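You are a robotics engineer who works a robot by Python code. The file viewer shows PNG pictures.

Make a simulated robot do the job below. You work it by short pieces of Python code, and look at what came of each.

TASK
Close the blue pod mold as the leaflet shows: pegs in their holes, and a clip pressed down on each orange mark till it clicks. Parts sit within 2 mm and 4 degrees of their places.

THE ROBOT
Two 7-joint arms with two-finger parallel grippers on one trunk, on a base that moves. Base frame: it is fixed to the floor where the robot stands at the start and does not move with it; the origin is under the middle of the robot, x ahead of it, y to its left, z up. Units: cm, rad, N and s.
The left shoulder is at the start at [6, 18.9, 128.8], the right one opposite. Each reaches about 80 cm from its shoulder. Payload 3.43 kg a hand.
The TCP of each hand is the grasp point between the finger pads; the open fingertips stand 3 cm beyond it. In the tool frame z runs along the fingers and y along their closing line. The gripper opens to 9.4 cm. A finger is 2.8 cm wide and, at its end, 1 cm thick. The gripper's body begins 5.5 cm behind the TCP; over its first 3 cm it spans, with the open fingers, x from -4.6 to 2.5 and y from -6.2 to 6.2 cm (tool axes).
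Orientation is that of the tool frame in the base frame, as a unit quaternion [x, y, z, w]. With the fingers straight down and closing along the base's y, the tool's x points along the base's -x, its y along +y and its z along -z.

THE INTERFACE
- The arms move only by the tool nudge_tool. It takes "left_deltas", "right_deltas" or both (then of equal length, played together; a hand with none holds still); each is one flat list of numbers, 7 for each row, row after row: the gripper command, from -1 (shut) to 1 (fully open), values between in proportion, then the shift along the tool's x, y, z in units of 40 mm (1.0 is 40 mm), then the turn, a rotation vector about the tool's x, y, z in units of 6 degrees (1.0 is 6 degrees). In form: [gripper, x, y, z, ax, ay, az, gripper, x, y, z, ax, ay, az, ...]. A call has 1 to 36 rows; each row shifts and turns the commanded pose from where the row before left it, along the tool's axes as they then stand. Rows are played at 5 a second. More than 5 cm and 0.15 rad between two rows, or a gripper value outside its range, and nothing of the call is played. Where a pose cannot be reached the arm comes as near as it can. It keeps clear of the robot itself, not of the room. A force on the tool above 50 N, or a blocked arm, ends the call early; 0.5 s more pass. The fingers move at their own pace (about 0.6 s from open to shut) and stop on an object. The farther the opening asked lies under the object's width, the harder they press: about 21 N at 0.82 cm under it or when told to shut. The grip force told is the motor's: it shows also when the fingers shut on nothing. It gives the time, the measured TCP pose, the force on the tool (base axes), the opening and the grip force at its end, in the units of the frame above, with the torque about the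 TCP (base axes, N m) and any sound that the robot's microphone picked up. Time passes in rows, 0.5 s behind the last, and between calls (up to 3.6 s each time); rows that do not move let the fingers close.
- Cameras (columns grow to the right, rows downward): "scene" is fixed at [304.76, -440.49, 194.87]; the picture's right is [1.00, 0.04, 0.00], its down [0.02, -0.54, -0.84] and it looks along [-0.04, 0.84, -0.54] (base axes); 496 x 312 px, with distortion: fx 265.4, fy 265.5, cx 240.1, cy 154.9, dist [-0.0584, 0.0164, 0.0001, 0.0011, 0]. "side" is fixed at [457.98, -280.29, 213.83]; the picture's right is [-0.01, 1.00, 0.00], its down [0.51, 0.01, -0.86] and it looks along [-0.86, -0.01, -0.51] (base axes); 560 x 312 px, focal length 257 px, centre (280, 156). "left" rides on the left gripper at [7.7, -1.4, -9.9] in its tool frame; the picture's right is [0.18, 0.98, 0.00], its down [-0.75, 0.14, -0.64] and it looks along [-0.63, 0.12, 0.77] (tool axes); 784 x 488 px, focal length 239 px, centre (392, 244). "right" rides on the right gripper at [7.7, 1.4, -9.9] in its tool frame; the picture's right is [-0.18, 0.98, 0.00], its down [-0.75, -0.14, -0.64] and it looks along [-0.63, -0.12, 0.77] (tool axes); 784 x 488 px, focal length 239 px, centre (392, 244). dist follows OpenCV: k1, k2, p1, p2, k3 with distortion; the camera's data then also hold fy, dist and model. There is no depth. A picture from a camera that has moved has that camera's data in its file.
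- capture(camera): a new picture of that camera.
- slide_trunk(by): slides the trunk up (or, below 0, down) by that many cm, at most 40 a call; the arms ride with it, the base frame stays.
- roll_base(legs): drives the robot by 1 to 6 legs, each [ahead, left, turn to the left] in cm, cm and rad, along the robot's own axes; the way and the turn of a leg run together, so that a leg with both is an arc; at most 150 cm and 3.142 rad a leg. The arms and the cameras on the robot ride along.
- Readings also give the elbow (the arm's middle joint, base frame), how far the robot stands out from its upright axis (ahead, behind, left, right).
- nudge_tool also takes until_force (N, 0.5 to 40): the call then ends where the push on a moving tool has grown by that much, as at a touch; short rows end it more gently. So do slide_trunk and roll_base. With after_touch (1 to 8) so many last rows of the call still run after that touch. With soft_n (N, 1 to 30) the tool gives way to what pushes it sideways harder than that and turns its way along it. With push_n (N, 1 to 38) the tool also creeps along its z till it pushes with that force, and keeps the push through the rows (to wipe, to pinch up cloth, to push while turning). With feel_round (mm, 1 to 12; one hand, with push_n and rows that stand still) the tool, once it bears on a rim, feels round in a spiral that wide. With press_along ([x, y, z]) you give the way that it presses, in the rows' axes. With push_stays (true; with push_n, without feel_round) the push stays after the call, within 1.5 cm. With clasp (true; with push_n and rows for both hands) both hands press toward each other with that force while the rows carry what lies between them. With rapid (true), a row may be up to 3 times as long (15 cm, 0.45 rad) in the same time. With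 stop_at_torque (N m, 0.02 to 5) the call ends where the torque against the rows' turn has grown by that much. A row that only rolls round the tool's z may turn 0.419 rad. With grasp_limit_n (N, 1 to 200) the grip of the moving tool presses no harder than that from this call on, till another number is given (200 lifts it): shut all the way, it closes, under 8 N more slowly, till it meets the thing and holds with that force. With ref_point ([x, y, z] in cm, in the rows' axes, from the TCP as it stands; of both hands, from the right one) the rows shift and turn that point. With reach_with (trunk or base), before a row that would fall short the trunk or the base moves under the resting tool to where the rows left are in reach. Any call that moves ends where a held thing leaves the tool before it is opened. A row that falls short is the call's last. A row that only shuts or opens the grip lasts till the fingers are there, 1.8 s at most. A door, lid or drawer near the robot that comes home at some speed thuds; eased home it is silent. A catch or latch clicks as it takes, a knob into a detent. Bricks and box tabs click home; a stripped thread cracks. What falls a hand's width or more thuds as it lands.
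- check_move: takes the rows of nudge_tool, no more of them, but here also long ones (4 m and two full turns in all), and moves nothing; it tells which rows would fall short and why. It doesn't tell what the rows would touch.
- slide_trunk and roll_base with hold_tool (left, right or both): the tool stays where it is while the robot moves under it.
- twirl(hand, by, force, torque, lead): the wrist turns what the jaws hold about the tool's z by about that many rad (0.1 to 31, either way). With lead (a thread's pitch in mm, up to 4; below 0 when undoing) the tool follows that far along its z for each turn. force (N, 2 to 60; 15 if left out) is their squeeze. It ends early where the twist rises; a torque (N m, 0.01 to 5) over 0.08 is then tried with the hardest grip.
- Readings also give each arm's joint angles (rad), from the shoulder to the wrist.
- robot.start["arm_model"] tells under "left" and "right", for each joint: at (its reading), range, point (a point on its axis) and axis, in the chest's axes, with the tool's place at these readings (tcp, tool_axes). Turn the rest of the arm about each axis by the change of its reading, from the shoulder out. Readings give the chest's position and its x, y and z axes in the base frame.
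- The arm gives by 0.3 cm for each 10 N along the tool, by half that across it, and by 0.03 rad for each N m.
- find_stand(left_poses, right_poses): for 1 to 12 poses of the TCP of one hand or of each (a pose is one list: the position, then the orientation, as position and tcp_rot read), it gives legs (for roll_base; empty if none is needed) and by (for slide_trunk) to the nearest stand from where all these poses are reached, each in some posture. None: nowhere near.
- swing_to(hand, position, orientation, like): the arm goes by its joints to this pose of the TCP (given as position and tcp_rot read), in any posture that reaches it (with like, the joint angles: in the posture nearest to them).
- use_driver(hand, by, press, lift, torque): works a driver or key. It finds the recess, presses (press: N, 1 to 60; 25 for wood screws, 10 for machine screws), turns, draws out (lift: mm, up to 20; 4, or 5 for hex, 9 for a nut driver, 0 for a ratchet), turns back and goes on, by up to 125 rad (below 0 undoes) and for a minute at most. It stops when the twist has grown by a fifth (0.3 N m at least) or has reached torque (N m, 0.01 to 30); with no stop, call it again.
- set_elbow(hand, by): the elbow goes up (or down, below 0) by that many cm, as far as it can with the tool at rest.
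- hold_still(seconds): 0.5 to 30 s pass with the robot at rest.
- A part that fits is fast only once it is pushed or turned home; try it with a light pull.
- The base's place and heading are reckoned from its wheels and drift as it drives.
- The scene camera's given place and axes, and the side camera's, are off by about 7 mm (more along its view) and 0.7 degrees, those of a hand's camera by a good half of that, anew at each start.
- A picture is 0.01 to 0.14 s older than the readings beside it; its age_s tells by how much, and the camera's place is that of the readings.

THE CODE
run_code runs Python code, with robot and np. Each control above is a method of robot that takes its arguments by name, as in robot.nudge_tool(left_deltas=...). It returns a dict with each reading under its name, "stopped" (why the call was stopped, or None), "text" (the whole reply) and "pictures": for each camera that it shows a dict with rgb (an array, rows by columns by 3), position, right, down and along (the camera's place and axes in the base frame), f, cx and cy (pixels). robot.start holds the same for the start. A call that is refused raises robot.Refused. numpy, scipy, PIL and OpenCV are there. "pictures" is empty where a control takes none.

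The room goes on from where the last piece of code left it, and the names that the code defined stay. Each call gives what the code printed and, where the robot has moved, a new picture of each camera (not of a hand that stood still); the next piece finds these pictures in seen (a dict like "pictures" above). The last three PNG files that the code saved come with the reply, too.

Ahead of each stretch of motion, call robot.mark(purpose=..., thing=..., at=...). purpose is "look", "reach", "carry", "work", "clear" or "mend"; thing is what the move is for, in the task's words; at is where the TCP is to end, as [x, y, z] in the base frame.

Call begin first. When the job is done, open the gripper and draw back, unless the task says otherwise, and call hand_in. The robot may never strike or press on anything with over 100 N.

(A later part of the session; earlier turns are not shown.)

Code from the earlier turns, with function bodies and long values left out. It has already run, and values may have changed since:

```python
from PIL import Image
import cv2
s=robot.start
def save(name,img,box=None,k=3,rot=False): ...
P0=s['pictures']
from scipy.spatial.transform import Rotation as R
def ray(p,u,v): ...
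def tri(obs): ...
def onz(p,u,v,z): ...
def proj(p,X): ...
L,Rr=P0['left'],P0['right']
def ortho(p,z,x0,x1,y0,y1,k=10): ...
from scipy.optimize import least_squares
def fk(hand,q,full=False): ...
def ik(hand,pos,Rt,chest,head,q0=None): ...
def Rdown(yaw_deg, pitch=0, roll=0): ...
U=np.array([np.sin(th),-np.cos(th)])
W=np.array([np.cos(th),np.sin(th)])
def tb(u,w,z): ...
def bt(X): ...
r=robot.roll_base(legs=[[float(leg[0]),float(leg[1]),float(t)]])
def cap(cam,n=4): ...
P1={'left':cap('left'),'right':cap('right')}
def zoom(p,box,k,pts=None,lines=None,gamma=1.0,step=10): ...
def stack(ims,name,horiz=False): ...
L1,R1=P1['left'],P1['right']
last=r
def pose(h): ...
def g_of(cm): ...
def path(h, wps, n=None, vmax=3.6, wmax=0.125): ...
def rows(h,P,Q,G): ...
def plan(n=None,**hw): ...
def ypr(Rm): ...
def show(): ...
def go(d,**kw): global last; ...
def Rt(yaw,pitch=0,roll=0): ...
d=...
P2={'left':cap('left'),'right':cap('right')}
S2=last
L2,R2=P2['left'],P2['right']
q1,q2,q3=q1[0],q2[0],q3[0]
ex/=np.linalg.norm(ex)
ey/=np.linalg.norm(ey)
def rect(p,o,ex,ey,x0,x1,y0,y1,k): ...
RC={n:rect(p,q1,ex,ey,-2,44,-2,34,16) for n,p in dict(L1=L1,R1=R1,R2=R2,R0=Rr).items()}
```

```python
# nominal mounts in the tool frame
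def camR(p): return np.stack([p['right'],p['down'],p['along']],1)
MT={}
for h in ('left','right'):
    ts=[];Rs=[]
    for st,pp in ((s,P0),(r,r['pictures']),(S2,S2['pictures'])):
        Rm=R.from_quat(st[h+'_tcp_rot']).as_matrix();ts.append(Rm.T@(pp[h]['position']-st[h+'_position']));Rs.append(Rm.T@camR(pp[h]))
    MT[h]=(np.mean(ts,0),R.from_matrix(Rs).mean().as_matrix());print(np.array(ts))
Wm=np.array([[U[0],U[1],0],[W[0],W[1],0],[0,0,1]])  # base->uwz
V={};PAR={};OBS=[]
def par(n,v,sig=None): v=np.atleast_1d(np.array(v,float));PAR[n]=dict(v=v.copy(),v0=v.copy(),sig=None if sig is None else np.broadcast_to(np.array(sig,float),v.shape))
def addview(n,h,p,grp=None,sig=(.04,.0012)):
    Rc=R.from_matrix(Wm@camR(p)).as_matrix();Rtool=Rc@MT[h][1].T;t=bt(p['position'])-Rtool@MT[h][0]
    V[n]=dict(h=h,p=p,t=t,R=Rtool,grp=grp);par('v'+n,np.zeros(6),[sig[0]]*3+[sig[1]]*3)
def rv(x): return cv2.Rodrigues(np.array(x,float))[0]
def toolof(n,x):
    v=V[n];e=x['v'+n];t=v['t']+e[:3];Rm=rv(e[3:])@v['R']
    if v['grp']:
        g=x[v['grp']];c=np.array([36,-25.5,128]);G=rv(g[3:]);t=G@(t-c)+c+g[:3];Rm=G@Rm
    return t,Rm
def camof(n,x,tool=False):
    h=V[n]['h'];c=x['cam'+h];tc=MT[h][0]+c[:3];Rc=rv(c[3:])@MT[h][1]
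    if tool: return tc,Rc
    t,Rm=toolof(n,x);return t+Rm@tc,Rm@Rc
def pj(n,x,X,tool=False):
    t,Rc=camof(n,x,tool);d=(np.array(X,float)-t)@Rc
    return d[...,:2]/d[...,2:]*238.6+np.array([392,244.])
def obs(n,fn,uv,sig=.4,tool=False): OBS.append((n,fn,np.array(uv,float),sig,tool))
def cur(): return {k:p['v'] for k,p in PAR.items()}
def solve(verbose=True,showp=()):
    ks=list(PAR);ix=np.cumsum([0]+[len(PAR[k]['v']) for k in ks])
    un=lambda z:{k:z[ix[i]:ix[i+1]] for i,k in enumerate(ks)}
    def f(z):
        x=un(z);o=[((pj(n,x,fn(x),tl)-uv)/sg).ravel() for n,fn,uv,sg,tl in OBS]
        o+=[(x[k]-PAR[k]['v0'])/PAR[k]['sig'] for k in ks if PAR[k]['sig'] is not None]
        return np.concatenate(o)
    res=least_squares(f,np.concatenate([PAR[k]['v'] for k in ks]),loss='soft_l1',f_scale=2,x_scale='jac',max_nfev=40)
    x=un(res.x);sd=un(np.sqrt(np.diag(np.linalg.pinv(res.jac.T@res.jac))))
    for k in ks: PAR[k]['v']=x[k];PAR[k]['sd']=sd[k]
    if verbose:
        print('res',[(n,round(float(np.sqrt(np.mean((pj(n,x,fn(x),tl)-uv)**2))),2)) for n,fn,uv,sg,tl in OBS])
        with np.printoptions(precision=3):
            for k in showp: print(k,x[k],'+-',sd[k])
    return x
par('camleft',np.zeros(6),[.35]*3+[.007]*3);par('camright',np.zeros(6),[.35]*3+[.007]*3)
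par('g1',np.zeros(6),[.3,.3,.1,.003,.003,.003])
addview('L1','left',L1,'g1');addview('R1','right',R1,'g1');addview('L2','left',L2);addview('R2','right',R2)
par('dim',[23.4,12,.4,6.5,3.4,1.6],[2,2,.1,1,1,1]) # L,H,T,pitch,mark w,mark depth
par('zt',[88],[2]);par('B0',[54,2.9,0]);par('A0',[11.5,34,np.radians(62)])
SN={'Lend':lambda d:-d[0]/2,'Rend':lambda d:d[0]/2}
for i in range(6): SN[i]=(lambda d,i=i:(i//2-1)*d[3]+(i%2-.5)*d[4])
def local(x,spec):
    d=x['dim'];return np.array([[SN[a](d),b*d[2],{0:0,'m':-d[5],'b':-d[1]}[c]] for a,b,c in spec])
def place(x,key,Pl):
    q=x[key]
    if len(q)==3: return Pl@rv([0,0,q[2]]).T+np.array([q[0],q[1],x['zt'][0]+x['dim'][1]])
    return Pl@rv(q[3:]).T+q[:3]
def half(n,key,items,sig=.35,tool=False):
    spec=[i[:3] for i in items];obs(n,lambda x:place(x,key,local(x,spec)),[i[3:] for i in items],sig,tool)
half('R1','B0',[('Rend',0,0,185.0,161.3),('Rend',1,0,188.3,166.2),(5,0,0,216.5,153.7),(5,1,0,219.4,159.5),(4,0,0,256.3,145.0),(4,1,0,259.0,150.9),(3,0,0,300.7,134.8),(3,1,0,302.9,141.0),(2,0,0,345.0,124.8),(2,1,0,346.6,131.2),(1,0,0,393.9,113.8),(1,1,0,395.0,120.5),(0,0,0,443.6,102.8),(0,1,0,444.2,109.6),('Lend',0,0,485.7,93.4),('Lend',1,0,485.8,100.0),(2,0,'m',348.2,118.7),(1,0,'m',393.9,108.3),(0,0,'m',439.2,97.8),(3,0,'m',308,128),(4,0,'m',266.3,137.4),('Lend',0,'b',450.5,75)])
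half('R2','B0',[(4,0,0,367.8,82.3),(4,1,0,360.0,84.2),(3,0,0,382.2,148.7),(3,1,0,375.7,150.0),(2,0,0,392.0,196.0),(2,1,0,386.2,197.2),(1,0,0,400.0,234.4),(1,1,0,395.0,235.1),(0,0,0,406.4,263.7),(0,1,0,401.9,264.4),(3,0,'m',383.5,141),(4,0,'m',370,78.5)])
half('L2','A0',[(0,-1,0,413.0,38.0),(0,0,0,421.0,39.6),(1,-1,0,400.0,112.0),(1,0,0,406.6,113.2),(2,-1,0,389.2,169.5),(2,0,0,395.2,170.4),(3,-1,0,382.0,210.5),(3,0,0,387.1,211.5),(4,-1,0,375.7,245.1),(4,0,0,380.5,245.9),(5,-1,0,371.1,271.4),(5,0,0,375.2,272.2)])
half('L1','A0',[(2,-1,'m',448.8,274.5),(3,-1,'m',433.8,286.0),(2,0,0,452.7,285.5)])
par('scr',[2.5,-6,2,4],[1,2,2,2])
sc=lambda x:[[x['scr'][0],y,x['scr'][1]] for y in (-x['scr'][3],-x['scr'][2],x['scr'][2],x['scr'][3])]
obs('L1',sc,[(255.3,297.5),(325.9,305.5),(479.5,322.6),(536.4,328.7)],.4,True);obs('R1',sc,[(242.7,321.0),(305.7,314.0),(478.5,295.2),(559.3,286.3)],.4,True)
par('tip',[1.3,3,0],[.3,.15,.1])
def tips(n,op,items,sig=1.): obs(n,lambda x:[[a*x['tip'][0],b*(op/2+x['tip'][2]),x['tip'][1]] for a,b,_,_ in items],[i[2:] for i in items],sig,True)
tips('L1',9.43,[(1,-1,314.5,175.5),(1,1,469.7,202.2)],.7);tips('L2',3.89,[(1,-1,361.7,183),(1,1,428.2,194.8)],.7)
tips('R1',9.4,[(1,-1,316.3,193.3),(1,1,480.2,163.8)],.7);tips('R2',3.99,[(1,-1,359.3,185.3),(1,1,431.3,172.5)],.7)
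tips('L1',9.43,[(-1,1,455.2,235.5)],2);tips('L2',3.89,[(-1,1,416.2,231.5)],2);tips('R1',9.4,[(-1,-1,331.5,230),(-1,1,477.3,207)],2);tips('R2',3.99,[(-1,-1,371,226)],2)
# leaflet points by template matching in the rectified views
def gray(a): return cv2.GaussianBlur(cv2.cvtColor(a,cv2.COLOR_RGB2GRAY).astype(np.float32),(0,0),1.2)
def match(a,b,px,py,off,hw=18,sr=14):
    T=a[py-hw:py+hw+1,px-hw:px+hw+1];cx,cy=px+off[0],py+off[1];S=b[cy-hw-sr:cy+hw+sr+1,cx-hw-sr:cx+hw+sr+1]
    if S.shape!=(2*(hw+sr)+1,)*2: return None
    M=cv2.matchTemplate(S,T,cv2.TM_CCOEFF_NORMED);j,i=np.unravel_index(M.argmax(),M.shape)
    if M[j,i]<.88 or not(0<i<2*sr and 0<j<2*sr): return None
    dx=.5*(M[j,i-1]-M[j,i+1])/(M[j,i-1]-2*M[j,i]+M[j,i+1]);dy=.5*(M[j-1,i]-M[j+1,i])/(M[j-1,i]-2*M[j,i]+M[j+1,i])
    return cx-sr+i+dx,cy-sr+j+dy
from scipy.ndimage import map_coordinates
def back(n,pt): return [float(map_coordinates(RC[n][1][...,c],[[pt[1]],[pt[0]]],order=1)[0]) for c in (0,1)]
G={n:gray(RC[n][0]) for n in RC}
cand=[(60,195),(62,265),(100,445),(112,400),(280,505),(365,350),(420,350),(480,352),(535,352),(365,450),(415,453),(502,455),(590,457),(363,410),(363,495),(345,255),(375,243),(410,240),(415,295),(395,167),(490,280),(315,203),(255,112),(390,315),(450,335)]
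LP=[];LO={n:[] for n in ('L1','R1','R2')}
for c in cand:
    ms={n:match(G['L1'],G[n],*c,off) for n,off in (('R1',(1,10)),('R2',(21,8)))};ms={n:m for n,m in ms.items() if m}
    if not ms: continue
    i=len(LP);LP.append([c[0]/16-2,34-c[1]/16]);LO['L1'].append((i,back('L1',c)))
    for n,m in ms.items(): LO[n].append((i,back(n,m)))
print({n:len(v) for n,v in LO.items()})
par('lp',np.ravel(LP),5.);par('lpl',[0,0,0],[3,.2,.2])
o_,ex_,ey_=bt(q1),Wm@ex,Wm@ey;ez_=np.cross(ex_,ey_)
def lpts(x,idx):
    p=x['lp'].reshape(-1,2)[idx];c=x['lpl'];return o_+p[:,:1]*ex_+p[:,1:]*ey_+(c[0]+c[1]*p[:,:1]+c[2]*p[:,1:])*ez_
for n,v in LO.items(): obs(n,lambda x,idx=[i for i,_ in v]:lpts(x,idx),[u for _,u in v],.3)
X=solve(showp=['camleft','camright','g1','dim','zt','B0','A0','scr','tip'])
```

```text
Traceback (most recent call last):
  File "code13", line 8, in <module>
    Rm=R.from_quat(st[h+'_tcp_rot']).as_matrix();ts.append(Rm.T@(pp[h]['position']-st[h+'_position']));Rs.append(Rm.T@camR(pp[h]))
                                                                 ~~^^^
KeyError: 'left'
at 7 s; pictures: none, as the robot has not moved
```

```python
MT={}
for h in ('left','right'):
    ts=[];Rs=[]
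    for st,pp in ((s,P0),(r,P1),(S2,P2)):
        Rm=R.from_quat(st[h+'_tcp_rot']).as_matrix();ts.append(Rm.T@(pp[h]['position']-st[h+'_position']));Rs.append(Rm.T@camR(pp[h]))
    MT[h]=(np.mean(ts,0),R.from_matrix(Rs).mean().as_matrix());print(np.array(ts))
Wm=np.array([[U[0],U[1],0],[W[0],W[1],0],[0,0,1]])  # base->uwz
V={};PAR={};OBS=[]
def par(n,v,sig=None): v=np.atleast_1d(np.array(v,float));PAR[n]=dict(v=v.copy(),v0=v.copy(),sig=None if sig is None else np.broadcast_to(np.array(sig,float),v.shape))
def addview(n,h,p,grp=None,sig=(.04,.0012)):
    Rc=R.from_matrix(Wm@camR(p)).as_matrix();Rtool=Rc@MT[h][1].T;t=bt(p['position'])-Rtool@MT[h][0]
    V[n]=dict(h=h,p=p,t=t,R=Rtool,grp=grp);par('v'+n,np.zeros(6),[sig[0]]*3+[sig[1]]*3)
def rv(x): return cv2.Rodrigues(np.array(x,float))[0]
def toolof(n,x):
    v=V[n];e=x['v'+n];t=v['t']+e[:3];Rm=rv(e[3:])@v['R']
    if v['grp']:
        g=x[v['grp']];c=np.array([36,-25.5,128]);G=rv(g[3:]);t=G@(t-c)+c+g[:3];Rm=G@Rm
    return t,Rm
def camof(n,x,tool=False):
    h=V[n]['h'];c=x['cam'+h];tc=MT[h][0]+c[:3];Rc=rv(c[3:])@MT[h][1]
    if tool: return tc,Rc
    t,Rm=toolof(n,x);return t+Rm@tc,Rm@Rc
def pj(n,x,X,tool=False):
    t,Rc=camof(n,x,tool);d=(np.array(X,float)-t)@Rc
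    return d[...,:2]/d[...,2:]*238.6+np.array([392,244.])
def obs(n,fn,uv,sig=.4,tool=False): OBS.append((n,fn,np.array(uv,float),sig,tool))
def cur(): return {k:p['v'] for k,p in PAR.items()}
def solve(verbose=True,showp=()):
    ks=list(PAR);ix=np.cumsum([0]+[len(PAR[k]['v']) for k in ks])
    un=lambda z:{k:z[ix[i]:ix[i+1]] for i,k in enumerate(ks)}
    def f(z):
        x=un(z);o=[((pj(n,x,fn(x),tl)-uv)/sg).ravel() for n,fn,uv,sg,tl in OBS]
        o+=[(x[k]-PAR[k]['v0'])/PAR[k]['sig'] for k in ks if PAR[k]['sig'] is not None]
        return np.concatenate(o)
    res=least_squares(f,np.concatenate([PAR[k]['v'] for k in ks]),loss='soft_l1',f_scale=2,x_scale='jac',max_nfev=40)
    x=un(res.x);sd=un(np.sqrt(np.diag(np.linalg.pinv(res.jac.T@res.jac))))
    for k in ks: PAR[k]['v']=x[k];PAR[k]['sd']=sd[k]
    if verbose:
        print('res',[(n,round(float(np.sqrt(np.mean((pj(n,x,fn(x),tl)-uv)**2))),2)) for n,fn,uv,sg,tl in OBS])
        with np.printoptions(precision=3):
            for k in showp: print(k,x[k],'+-',sd[k])
    return x
par('camleft',np.zeros(6),[.35]*3+[.007]*3);par('camright',np.zeros(6),[.35]*3+[.007]*3)
par('g1',np.zeros(6),[.3,.3,.1,.003,.003,.003])
addview('L1','left',L1,'g1');addview('R1','right',R1,'g1');addview('L2','left',L2);addview('R2','right',R2)
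par('dim',[23.4,12,.4,6.5,3.4,1.6],[2,2,.1,1,1,1]) # L,H,T,pitch,mark w,mark depth
par('zt',[88],[2]);par('B0',[54,2.9,0]);par('A0',[11.5,34,np.radians(62)])
SN={'Lend':lambda d:-d[0]/2,'Rend':lambda d:d[0]/2}
for i in range(6): SN[i]=(lambda d,i=i:(i//2-1)*d[3]+(i%2-.5)*d[4])
def local(x,spec):
    d=x['dim'];return np.array([[SN[a](d),b*d[2],{0:0,'m':-d[5],'b':-d[1]}[c]] for a,b,c in spec])
def place(x,key,Pl):
    q=x[key]
    if len(q)==3: return Pl@rv([0,0,q[2]]).T+np.array([q[0],q[1],x['zt'][0]+x['dim'][1]])
    return Pl@rv(q[3:]).T+q[:3]
def half(n,key,items,sig=.35,tool=False):
    spec=[i[:3] for i in items];obs(n,lambda x:place(x,key,local(x,spec)),[i[3:] for i in items],sig,tool)
half('R1','B0',[('Rend',0,0,185.0,161.3),('Rend',1,0,188.3,166.2),(5,0,0,216.5,153.7),(5,1,0,219.4,159.5),(4,0,0,256.3,145.0),(4,1,0,259.0,150.9),(3,0,0,300.7,134.8),(3,1,0,302.9,141.0),(2,0,0,345.0,124.8),(2,1,0,346.6,131.2),(1,0,0,393.9,113.8),(1,1,0,395.0,120.5),(0,0,0,443.6,102.8),(0,1,0,444.2,109.6),('Lend',0,0,485.7,93.4),('Lend',1,0,485.8,100.0),(2,0,'m',348.2,118.7),(1,0,'m',393.9,108.3),(0,0,'m',439.2,97.8),(3,0,'m',308,128),(4,0,'m',266.3,137.4),('Lend',0,'b',450.5,75)])
half('R2','B0',[(4,0,0,367.8,82.3),(4,1,0,360.0,84.2),(3,0,0,382.2,148.7),(3,1,0,375.7,150.0),(2,0,0,392.0,196.0),(2,1,0,386.2,197.2),(1,0,0,400.0,234.4),(1,1,0,395.0,235.1),(0,0,0,406.4,263.7),(0,1,0,401.9,264.4),(3,0,'m',383.5,141),(4,0,'m',370,78.5)])
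half('L2','A0',[(0,-1,0,413.0,38.0),(0,0,0,421.0,39.6),(1,-1,0,400.0,112.0),(1,0,0,406.6,113.2),(2,-1,0,389.2,169.5),(2,0,0,395.2,170.4),(3,-1,0,382.0,210.5),(3,0,0,387.1,211.5),(4,-1,0,375.7,245.1),(4,0,0,380.5,245.9),(5,-1,0,371.1,271.4),(5,0,0,375.2,272.2)])
half('L1','A0',[(2,-1,'m',448.8,274.5),(3,-1,'m',433.8,286.0),(2,0,0,452.7,285.5)])
par('scr',[2.5,-6,2,4],[1,2,2,2])
sc=lambda x:[[x['scr'][0],y,x['scr'][1]] for y in (-x['scr'][3],-x['scr'][2],x['scr'][2],x['scr'][3])]
obs('L1',sc,[(255.3,297.5),(325.9,305.5),(479.5,322.6),(536.4,328.7)],.4,True);obs('R1',sc,[(242.7,321.0),(305.7,314.0),(478.5,295.2),(559.3,286.3)],.4,True)
par('tip',[1.3,3,0],[.3,.15,.1])
def tips(n,op,items,sig=1.): obs(n,lambda x:[[a*x['tip'][0],b*(op/2+x['tip'][2]),x['tip'][1]] for a,b,_,_ in items],[i[2:] for i in items],sig,True)
tips('L1',9.43,[(1,-1,314.5,175.5),(1,1,469.7,202.2)],.7);tips('L2',3.89,[(1,-1,361.7,183),(1,1,428.2,194.8)],.7)
tips('R1',9.4,[(1,-1,316.3,193.3),(1,1,480.2,163.8)],.7);tips('R2',3.99,[(1,-1,359.3,185.3),(1,1,431.3,172.5)],.7)
tips('L1',9.43,[(-1,1,455.2,235.5)],2);tips('L2',3.89,[(-1,1,416.2,231.5)],2);tips('R1',9.4,[(-1,-1,331.5,230),(-1,1,477.3,207)],2);tips('R2',3.99,[(-1,-1,371,226)],2)
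def gray(a): return cv2.GaussianBlur(cv2.cvtColor(a,cv2.COLOR_RGB2GRAY).astype(np.float32),(0,0),1.2)
def match(a,b,px,py,off,hw=18,sr=14):
    T=a[py-hw:py+hw+1,px-hw:px+hw+1];cx,cy=px+off[0],py+off[1];S=b[cy-hw-sr:cy+hw+sr+1,cx-hw-sr:cx+hw+sr+1]
    if S.shape!=(2*(hw+sr)+1,)*2: return None
    M=cv2.matchTemplate(S,T,cv2.TM_CCOEFF_NORMED);j,i=np.unravel_index(M.argmax(),M.shape)
    if M[j,i]<.88 or not(0<i<2*sr and 0<j<2*sr): return None
    dx=.5*(M[j,i-1]-M[j,i+1])/(M[j,i-1]-2*M[j,i]+M[j,i+1]);dy=.5*(M[j-1,i]-M[j+1,i])/(M[j-1,i]-2*M[j,i]+M[j+1,i])
    return cx-sr+i+dx,cy-sr+j+dy
from scipy.ndimage import map_coordinates
def back(n,pt): return [float(map_coordinates(RC[n][1][...,c],[[pt[1]],[pt[0]]],order=1)[0]) for c in (0,1)]
G={n:gray(RC[n][0]) for n in RC}
cand=[(60,195),(62,265),(100,445),(112,400),(280,505),(365,350),(420,350),(480,352),(535,352),(365,450),(415,453),(502,455),(590,457),(363,410),(363,495),(345,255),(375,243),(410,240),(415,295),(395,167),(490,280),(315,203),(255,112),(390,315),(450,335)]
LP=[];LO={n:[] for n in ('L1','R1','R2')}
for c in cand:
    ms={n:match(G['L1'],G[n],*c,off) for n,off in (('R1',(1,10)),('R2',(21,8)))};ms={n:m for n,m in ms.items() if m}
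    if not ms: continue
    i=len(LP);LP.append([c[0]/16-2,34-c[1]/16]);LO['L1'].append((i,back('L1',c)))
    for n,m in ms.items(): LO[n].append((i,back(n,m)))
print({n:len(v) for n,v in LO.items()})
par('lp',np.ravel(LP),5.);par('lpl',[0,0,0],[3,.2,.2])
o_,ex_,ey_=bt(q1),Wm@ex,Wm@ey;ez_=np.cross(ex_,ey_)
def lpts(x,idx):
    p=x['lp'].reshape(-1,2)[idx];c=x['lpl'];return o_+p[:,:1]*ex_+p[:,1:]*ey_+(c[0]+c[1]*p[:,:1]+c[2]*p[:,1:])*ez_
for n,v in LO.items(): obs(n,lambda x,idx=[i for i,_ in v]:lpts(x,idx),[u for _,u in v],.3)
X=solve(showp=['camleft','camright','g1','dim','zt','B0','A0','scr','tip'])
```

```text
[[ 7.67 -1.51 -9.91]
 [ 7.71 -1.53 -9.95]
 [ 7.58 -1.43 -9.95]]
[[  7.7    1.42  -9.81]
 [  7.9    1.5   -9.93]
 [  7.75   1.53 -10.07]]
{'L1': 25, 'R1': 11, 'R2': 20}
res [('R1', 0.21), ('R2', 0.31), ('L2', 0.13), ('L1', 0.21), ('L1', 0.09), ('R1', 0.08), ('L1', 0.41), ('L2', 0.3), ('R1', 0.39), ('R2', 0.29), ('L1', 0.81), ('L2', 0.64), ('R1', 0.43), ('R2', 1.7), ('L1', 0.11), ('R1', 0.12), ('R2', 0.06)]
camleft [ 0.334  0.075 -0.207  0.003 -0.003 -0.002] +- [0.059 0.035 0.147 0.002 0.002 0.002]
camright [-0.516 -0.473  0.046  0.003  0.001  0.   ] +- [0.056 0.022 0.146 0.001 0.002 0.002]
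g1 [-0.07   0.035  0.017  0.001 -0.     0.   ] +- [0.112 0.072 0.072 0.002 0.002 0.002]
dim [22.95  12.662  0.419  6.989  3.394  1.894] +- [0.071 0.221 0.008 0.02  0.013 0.037]
zt [87.793] +- [0.275]
B0 [54.367  3.382  0.003] +- [0.057 0.043 0.002]
A0 [11.611 33.75   1.086] +- [0.048 0.066 0.003]
scr [ 2.464 -6.372  2.156  3.932] +- [0.081 0.146 0.035 0.063]
tip [1.395 3.022 0.088] +- [0.035 0.131 0.028]
at 7 s; pictures: none, as the robot has not moved
```

```python
for n in V: PAR['v'+n]['sig']=np.array([.07]*3+[.0015]*3)
X=solve(showp=['dim','zt','B0','A0'])
def cray(n,uv,tool=False):
    t,Rc=camof(n,cur(),tool);d=Rc@np.r_[(np.array(uv)-[392,244])/238.6,1];return t,d/np.linalg.norm(d)
def hit(n,uv,ax,val,tool=False):
    t,d=cray(n,uv,tool);return t+d*(val-t[ax])/d[ax]
def hitl(n,uv,key,ax,val):
    x=cur();o=place(x,key,np.zeros((1,3)))[0];Rm=(place(x,key,np.eye(3))-o).T;t,d=cray(n,uv);t=Rm.T@(t-o);d=Rm.T@d;return t+d*(val-t[ax])/d[ax]
def ctri(ob):
    A=np.zeros((3,3));b=np.zeros(3);rs=[cray(*o) for o in ob]
    for o,d in rs: M=np.eye(3)-np.outer(d,d);A+=M;b+=M@o
    Xx=np.linalg.solve(A,b);return Xx,[round(float(np.linalg.norm(np.cross(Xx-o,d))),2) for o,d in rs]
print('holes',hitl('R1',(213.8,147.7),'B0',1,0),hitl('R1',(223,144.3),'B0',1,0),hitl('R1',(445,85),'B0',1,0),hitl('R1',(455,83.3),'B0',1,0))
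print('pod tip',hitl('L1',(439.5,276.7),'A0',1,-.4),hitl('R1',(761,256.5),'A0',1,-.4),'foot',hitl('L1',(465,187),'A0',0,-11.3),hitl('R1',(699.5,180),'A0',0,-11.3))
print('peg tip',hitl('L2',(383.2,263.6),'A0',0,10.5))
print('finger',[hit('L2',uv,0,1.4,True) for uv in [(428.2,194.8),(443,201),(451,222),(460,226),(467,248)]])
print('edge',hit('R1',(154.5,116),2,87.9),hit('R1',(394,52),2,87.9),hit('R2',(425,200),2,87.9))
print('leaflet',hit('L1',(375,92),2,87.9),hit('R1',(280,204),2,87.9))
print('clip1',ctri([('L1',(454,107.3)),('R1',(741.8,104.8))]),ctri([('L1',(451.8,120.3)),('R1',(733,117.8))]),ctri([('L1',(474,111)),('R1',(770.5,98.5))]),ctri([('L1',(470.5,123.8)),('R1',(760.5,112.5))]))
print('rack',ctri([('L1',(443.5,82.3)),('R1',(695,81))]),ctri([('L1',(432,124)),('R1',(666.5,127.5))]))
```

```text
res [('R1', 0.21), ('R2', 0.31), ('L2', 0.13), ('L1', 0.21), ('L1', 0.08), ('R1', 0.08), ('L1', 0.37), ('L2', 0.31), ('R1', 0.38), ('R2', 0.27), ('L1', 0.91), ('L2', 0.55), ('R1', 0.44), ('R2', 1.64), ('L1', 0.11), ('R1', 0.12), ('R2', 0.06)]
dim [22.961 12.674  0.419  6.993  3.398  1.896] +- [0.078 0.224 0.008 0.022 0.014 0.037]
zt [87.783] +- [0.284]
B0 [54.372  3.37   0.003] +- [0.076 0.068 0.002]
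A0 [11.612 33.749  1.086] +- [0.071 0.088 0.003]
holes [10.66  0.   -2.69] [10.11  0.   -3.26] [-9.96  0.   -7.05] [-10.78   0.    -6.71]
pod tip [ 0.17 -0.4  -2.85] [-6.77 -0.4  -2.75] foot [-11.3   -3.89 -12.61] [-11.3   -5.56 -11.37]
peg tip [10.5   0.96 -3.14]
finger [array([1.4 , 2.07, 3.05]), array([1.4 , 2.94, 2.58]), array([1.4 , 3.02, 0.38]), array([1.4 , 3.47, 0.13]), array([ 1.4 ,  3.41, -1.66])]
edge [77.19  0.52 87.9 ] [48.46  0.27 87.9 ] [44.59  0.48 87.9 ]
leaflet [26.22 11.22 87.9 ] [68.48 14.28 87.9 ]
clip1 (array([16.84, 10.45, 93.01]), [0.03, 0.03]) (array([16.54, 11.78, 92.72]), [0.04, 0.04]) (array([14.35, 10.44, 92.83]), [0.04, 0.04]) (array([14.16, 11.78, 92.65]), [0.03, 0.03])
rack (array([17.97,  8.68, 88.72]), [0.08, 0.08]) (array([17.89, 13.56, 88.06]), [0.02, 0.02])
at 7 s; pictures: none, as the robot has not moved
```

```python
pa=place(X,'A0',np.array([[0,-.2,1.0]]))[0];pb=place(X,'B0',np.array([[0,.2,1.0]]))[0];ya=np.degrees(X['A0'][2])-90;yb=np.degrees(X['B0'][2])+90
print(pa,pb,ya,yb)
robot.mark(purpose="reach",thing="blue pod mold halves",at=list(tb(*pb)))
d=plan(n=5,left=[(tb(*pa),Rt(ya),g_of(2.0))],right=[(tb(*pb),Rt(yb),g_of(2.0))])
for k in d: d[k]+=[g_of(.9),0,0,0,0,0,0]+[-1,0,0,0,0,0,0]
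go(d)
P3={'left':cap('left'),'right':cap('right')};S3=last
stack([zoom(P3['left'],(320,0,480,300),5,gamma=.7,step=20),zoom(P3['right'],(300,0,460,300),5,step=20)],'a.png',True)
```

```text
[ 11.79  33.66 101.46] [ 54.37   3.57 101.46] -27.787682422967308 90.17463213363183
stopped: None clock 8.8 chest [36.47, -9.13, 128.46]
left uwz [ 11.76  33.66 101.58] ypr [-27.73   0.17   0.38] open 0.34 gf 21.2 F(uwz) [0.1  0.77 0.3 ] T [-0.11, 0.12, 0.0] q [0.11, 1.194, -0.065, 1.189, -0.007, 0.824, -0.576]
right uwz [ 54.61   3.42 101.64] ypr [90.14  0.    0.  ] open 0.33 gf 20.3 F(uwz) [-1.   -0.24  0.1 ] T [-0.02, 0.0, 0.02] q [-0.021, 0.271, 0.744, 2.131, -0.07, -0.005, -1.492]
>> left joints allow a turn about the tool's z of: [2.443, -3.491]
>> right joints allow a turn about the tool's z of: [6.283, -4.189]
at 9 s; pictures: scene, right, left, side, a.png
```

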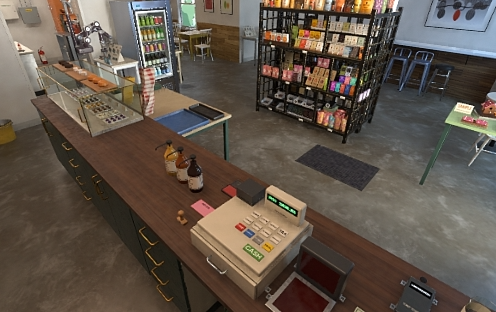

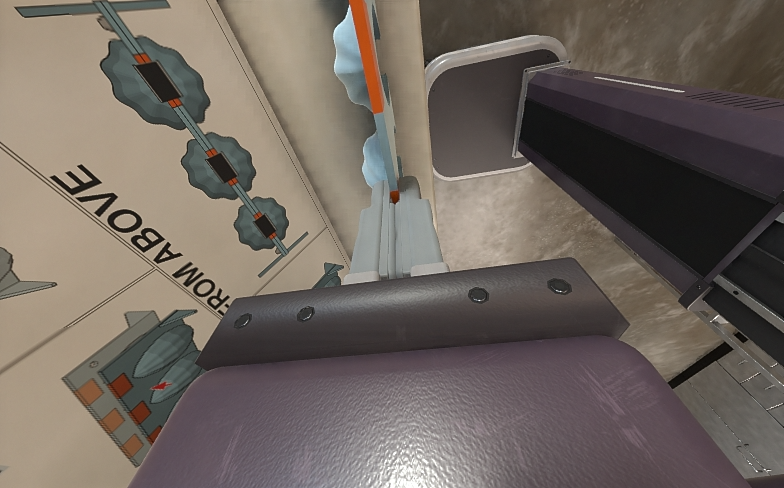

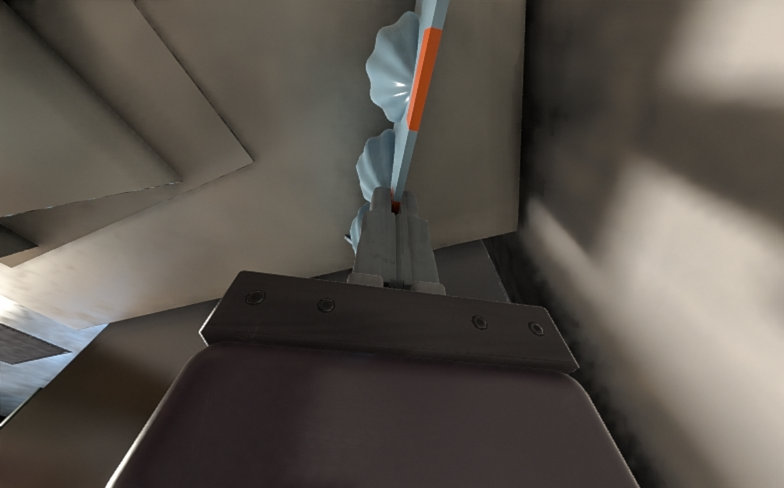

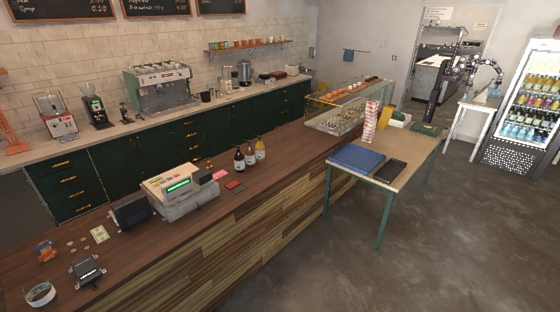

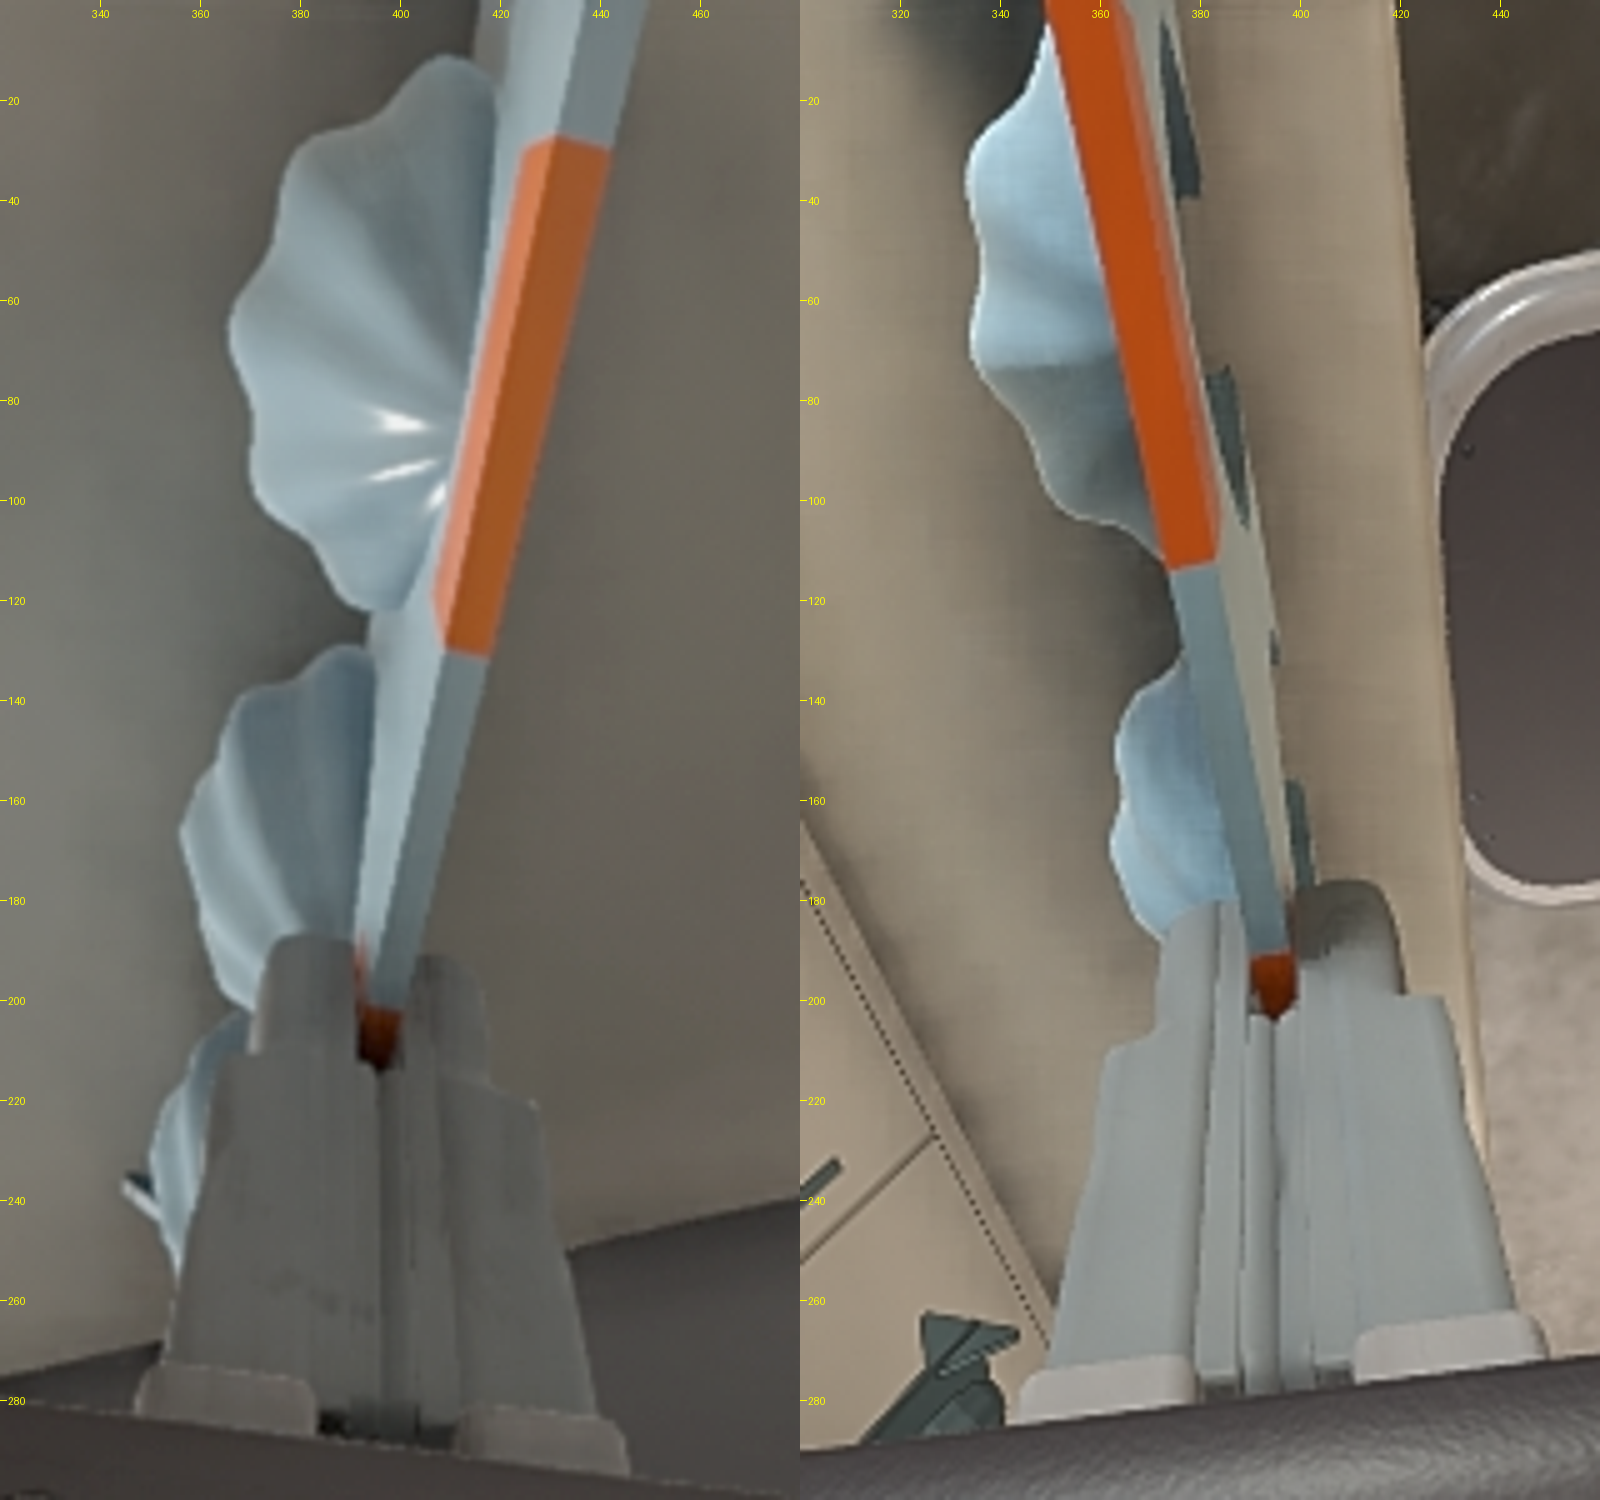

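```python
print('stand corner',hit('L2',(272,149),2,87.8))
pl=bt(pose('left')[0]);pr=bt(pose('right')[0]);Rr_=pose('right')[1];zA=pl[2]
robot.mark(purpose="carry",thing="blue pod mold halves",at=list(tb(*(pr+[0,3.1,0]))))
d=plan(n=9,left=[(tb(*(pl+[0.1,-0.4,2.5])),Rt(-27.8),-1),(tb(13.5,28.5,zA+7.5),Rt(-26),-1)],right=[(tb(*(pr+[0,.15,.6])),Rr_,-1),(tb(*(pr+[0,2.95,.6])),Rr_,-1),(tb(*(pr+[0,3.1,-.03])),Rr_,-1)])
c=robot.check_move(**d)['text'];print(c)
if c.startswith('every'): go(d)
```

```text
stand corner [25.34 30.54 87.8 ]
every row is in reach
stopped: stopped in row 6 (left hand): the held thing left the tool; the commanded pose is now the measured one clock 10.3 chest [36.33, -9.33, 128.39]
left uwz [ 12.38  31.51 106.84] ypr [-27.26  -0.54  -0.21] open 0.0 gf 16.2 F(uwz) [ 0.57 -0.02  0.3 ] T [0.0, 0.02, -0.02] q [0.106, 1.014, -0.063, 1.365, 0.009, 0.819, -0.574]
right uwz [ 54.48   5.6  102.13] ypr [89.78  0.    0.  ] open 0.36 gf 20.8 F(uwz) [-0.81  1.02  0.2 ] T [0.02, -0.02, -0.03] q [-0.023, 0.269, 0.735, 2.054, 0.005, 0.084, -1.564]
>> left joints allow a turn about the tool's z of: [2.443, -3.491]
>> right joints allow a turn about the tool's z of: [6.283, -4.189]
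>> stopped in row 6 (left hand): the held thing left the tool; the commanded pose is now the measured one
at 10 s; pictures: scene, right, left, side
```

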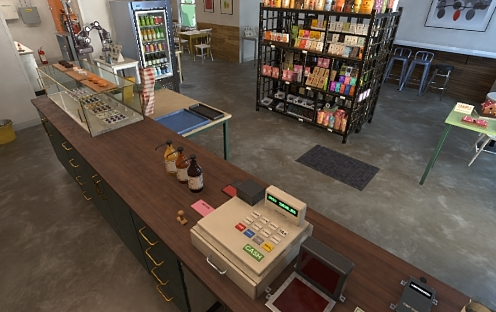

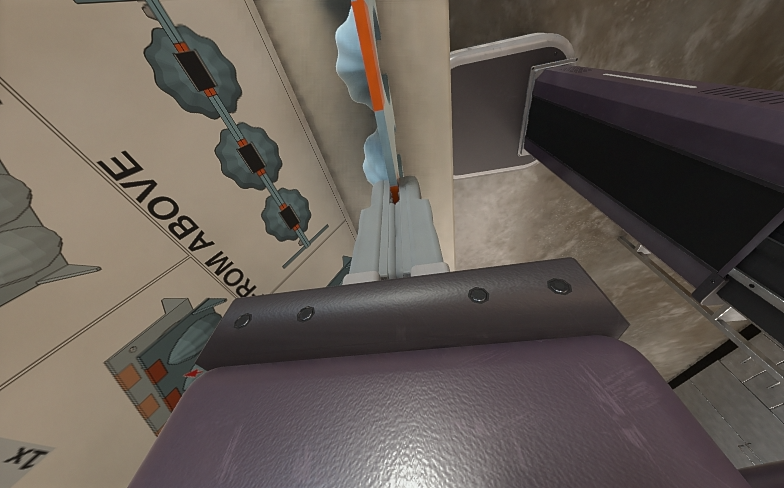

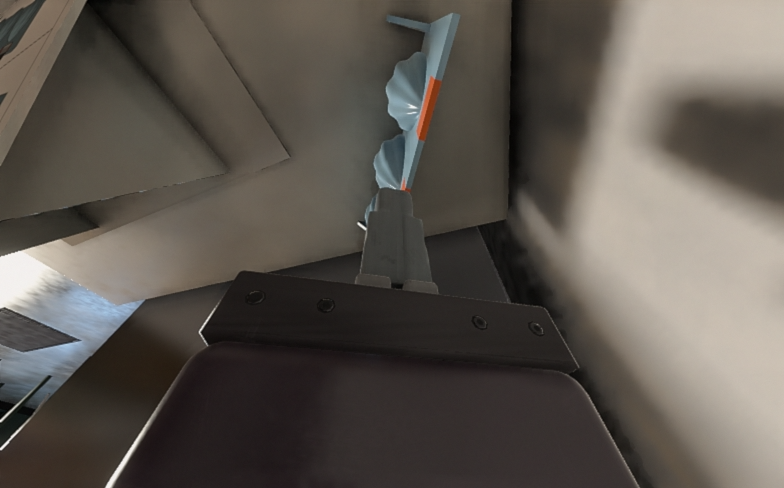

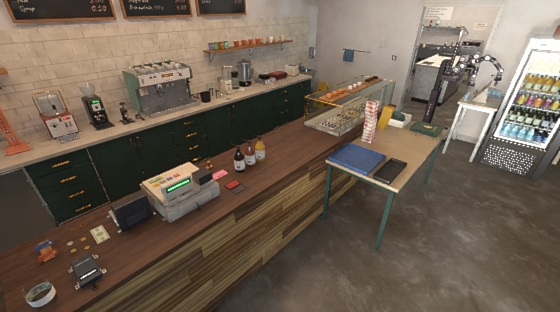

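```python
last=robot.hold_still(seconds=1.5);show();S4=last
P4={'left':cap('left'),'right':cap('right')}
addview('L3','left',P3['left'],sig=(.07,.0015));addview('R3','right',P3['right'],sig=(.07,.0015));addview('L4','left',P4['left'],sig=(.07,.0015));addview('R4','right',P4['right'],sig=(.07,.0015))
def wire(n,key,sg,tool=False):
    x=cur();ls=[]
    for a in ['Lend',0,1,2,3,4,5,'Rend']:
        c='b' if isinstance(a,str) else 'm'
        ls.append(pj(n,x,place(x,key,local(x,[(a,0,c),(a,0,0),(a,sg,0),(a,sg,c)])),tool))
    return ls
stack([zoom(P4['left'],(340,0,480,250),6,gamma=.7,step=20,lines=wire('L4','A0',-1)),zoom(P3['left'],(340,0,480,250),6,gamma=.7,step=20,lines=wire('L3','A0',-1))],'a.png',True)
stack([zoom(P4['right'],(320,0,440,230),7,step=20),zoom(P3['right'],(320,0,440,230),7,step=20,lines=wire('R3','B0',1))],'b.png',True)
```

```text
stopped: None clock 11.8 chest [36.39, -9.14, 128.42]
left uwz [ 12.31  31.68 106.7 ] ypr [-27.26  -0.3   -0.29] open 0.0 gf 16.7 F(uwz) [-0.55  0.31  0.4 ] T [-0.01, -0.04, 0.05] q [0.106, 1.018, -0.063, 1.361, 0.01, 0.824, -0.576]
right uwz [ 54.49   5.79 102.22] ypr [90.03  0.04  0.11] open 0.36 gf 21.2 F(uwz) [-0.2   0.22 -0.5 ] T [-0.03, 0.0, -0.02] q [-0.023, 0.269, 0.735, 2.056, 0.003, 0.082, -1.562]
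at 12 s; pictures: scene, side, a.png, b.png
```

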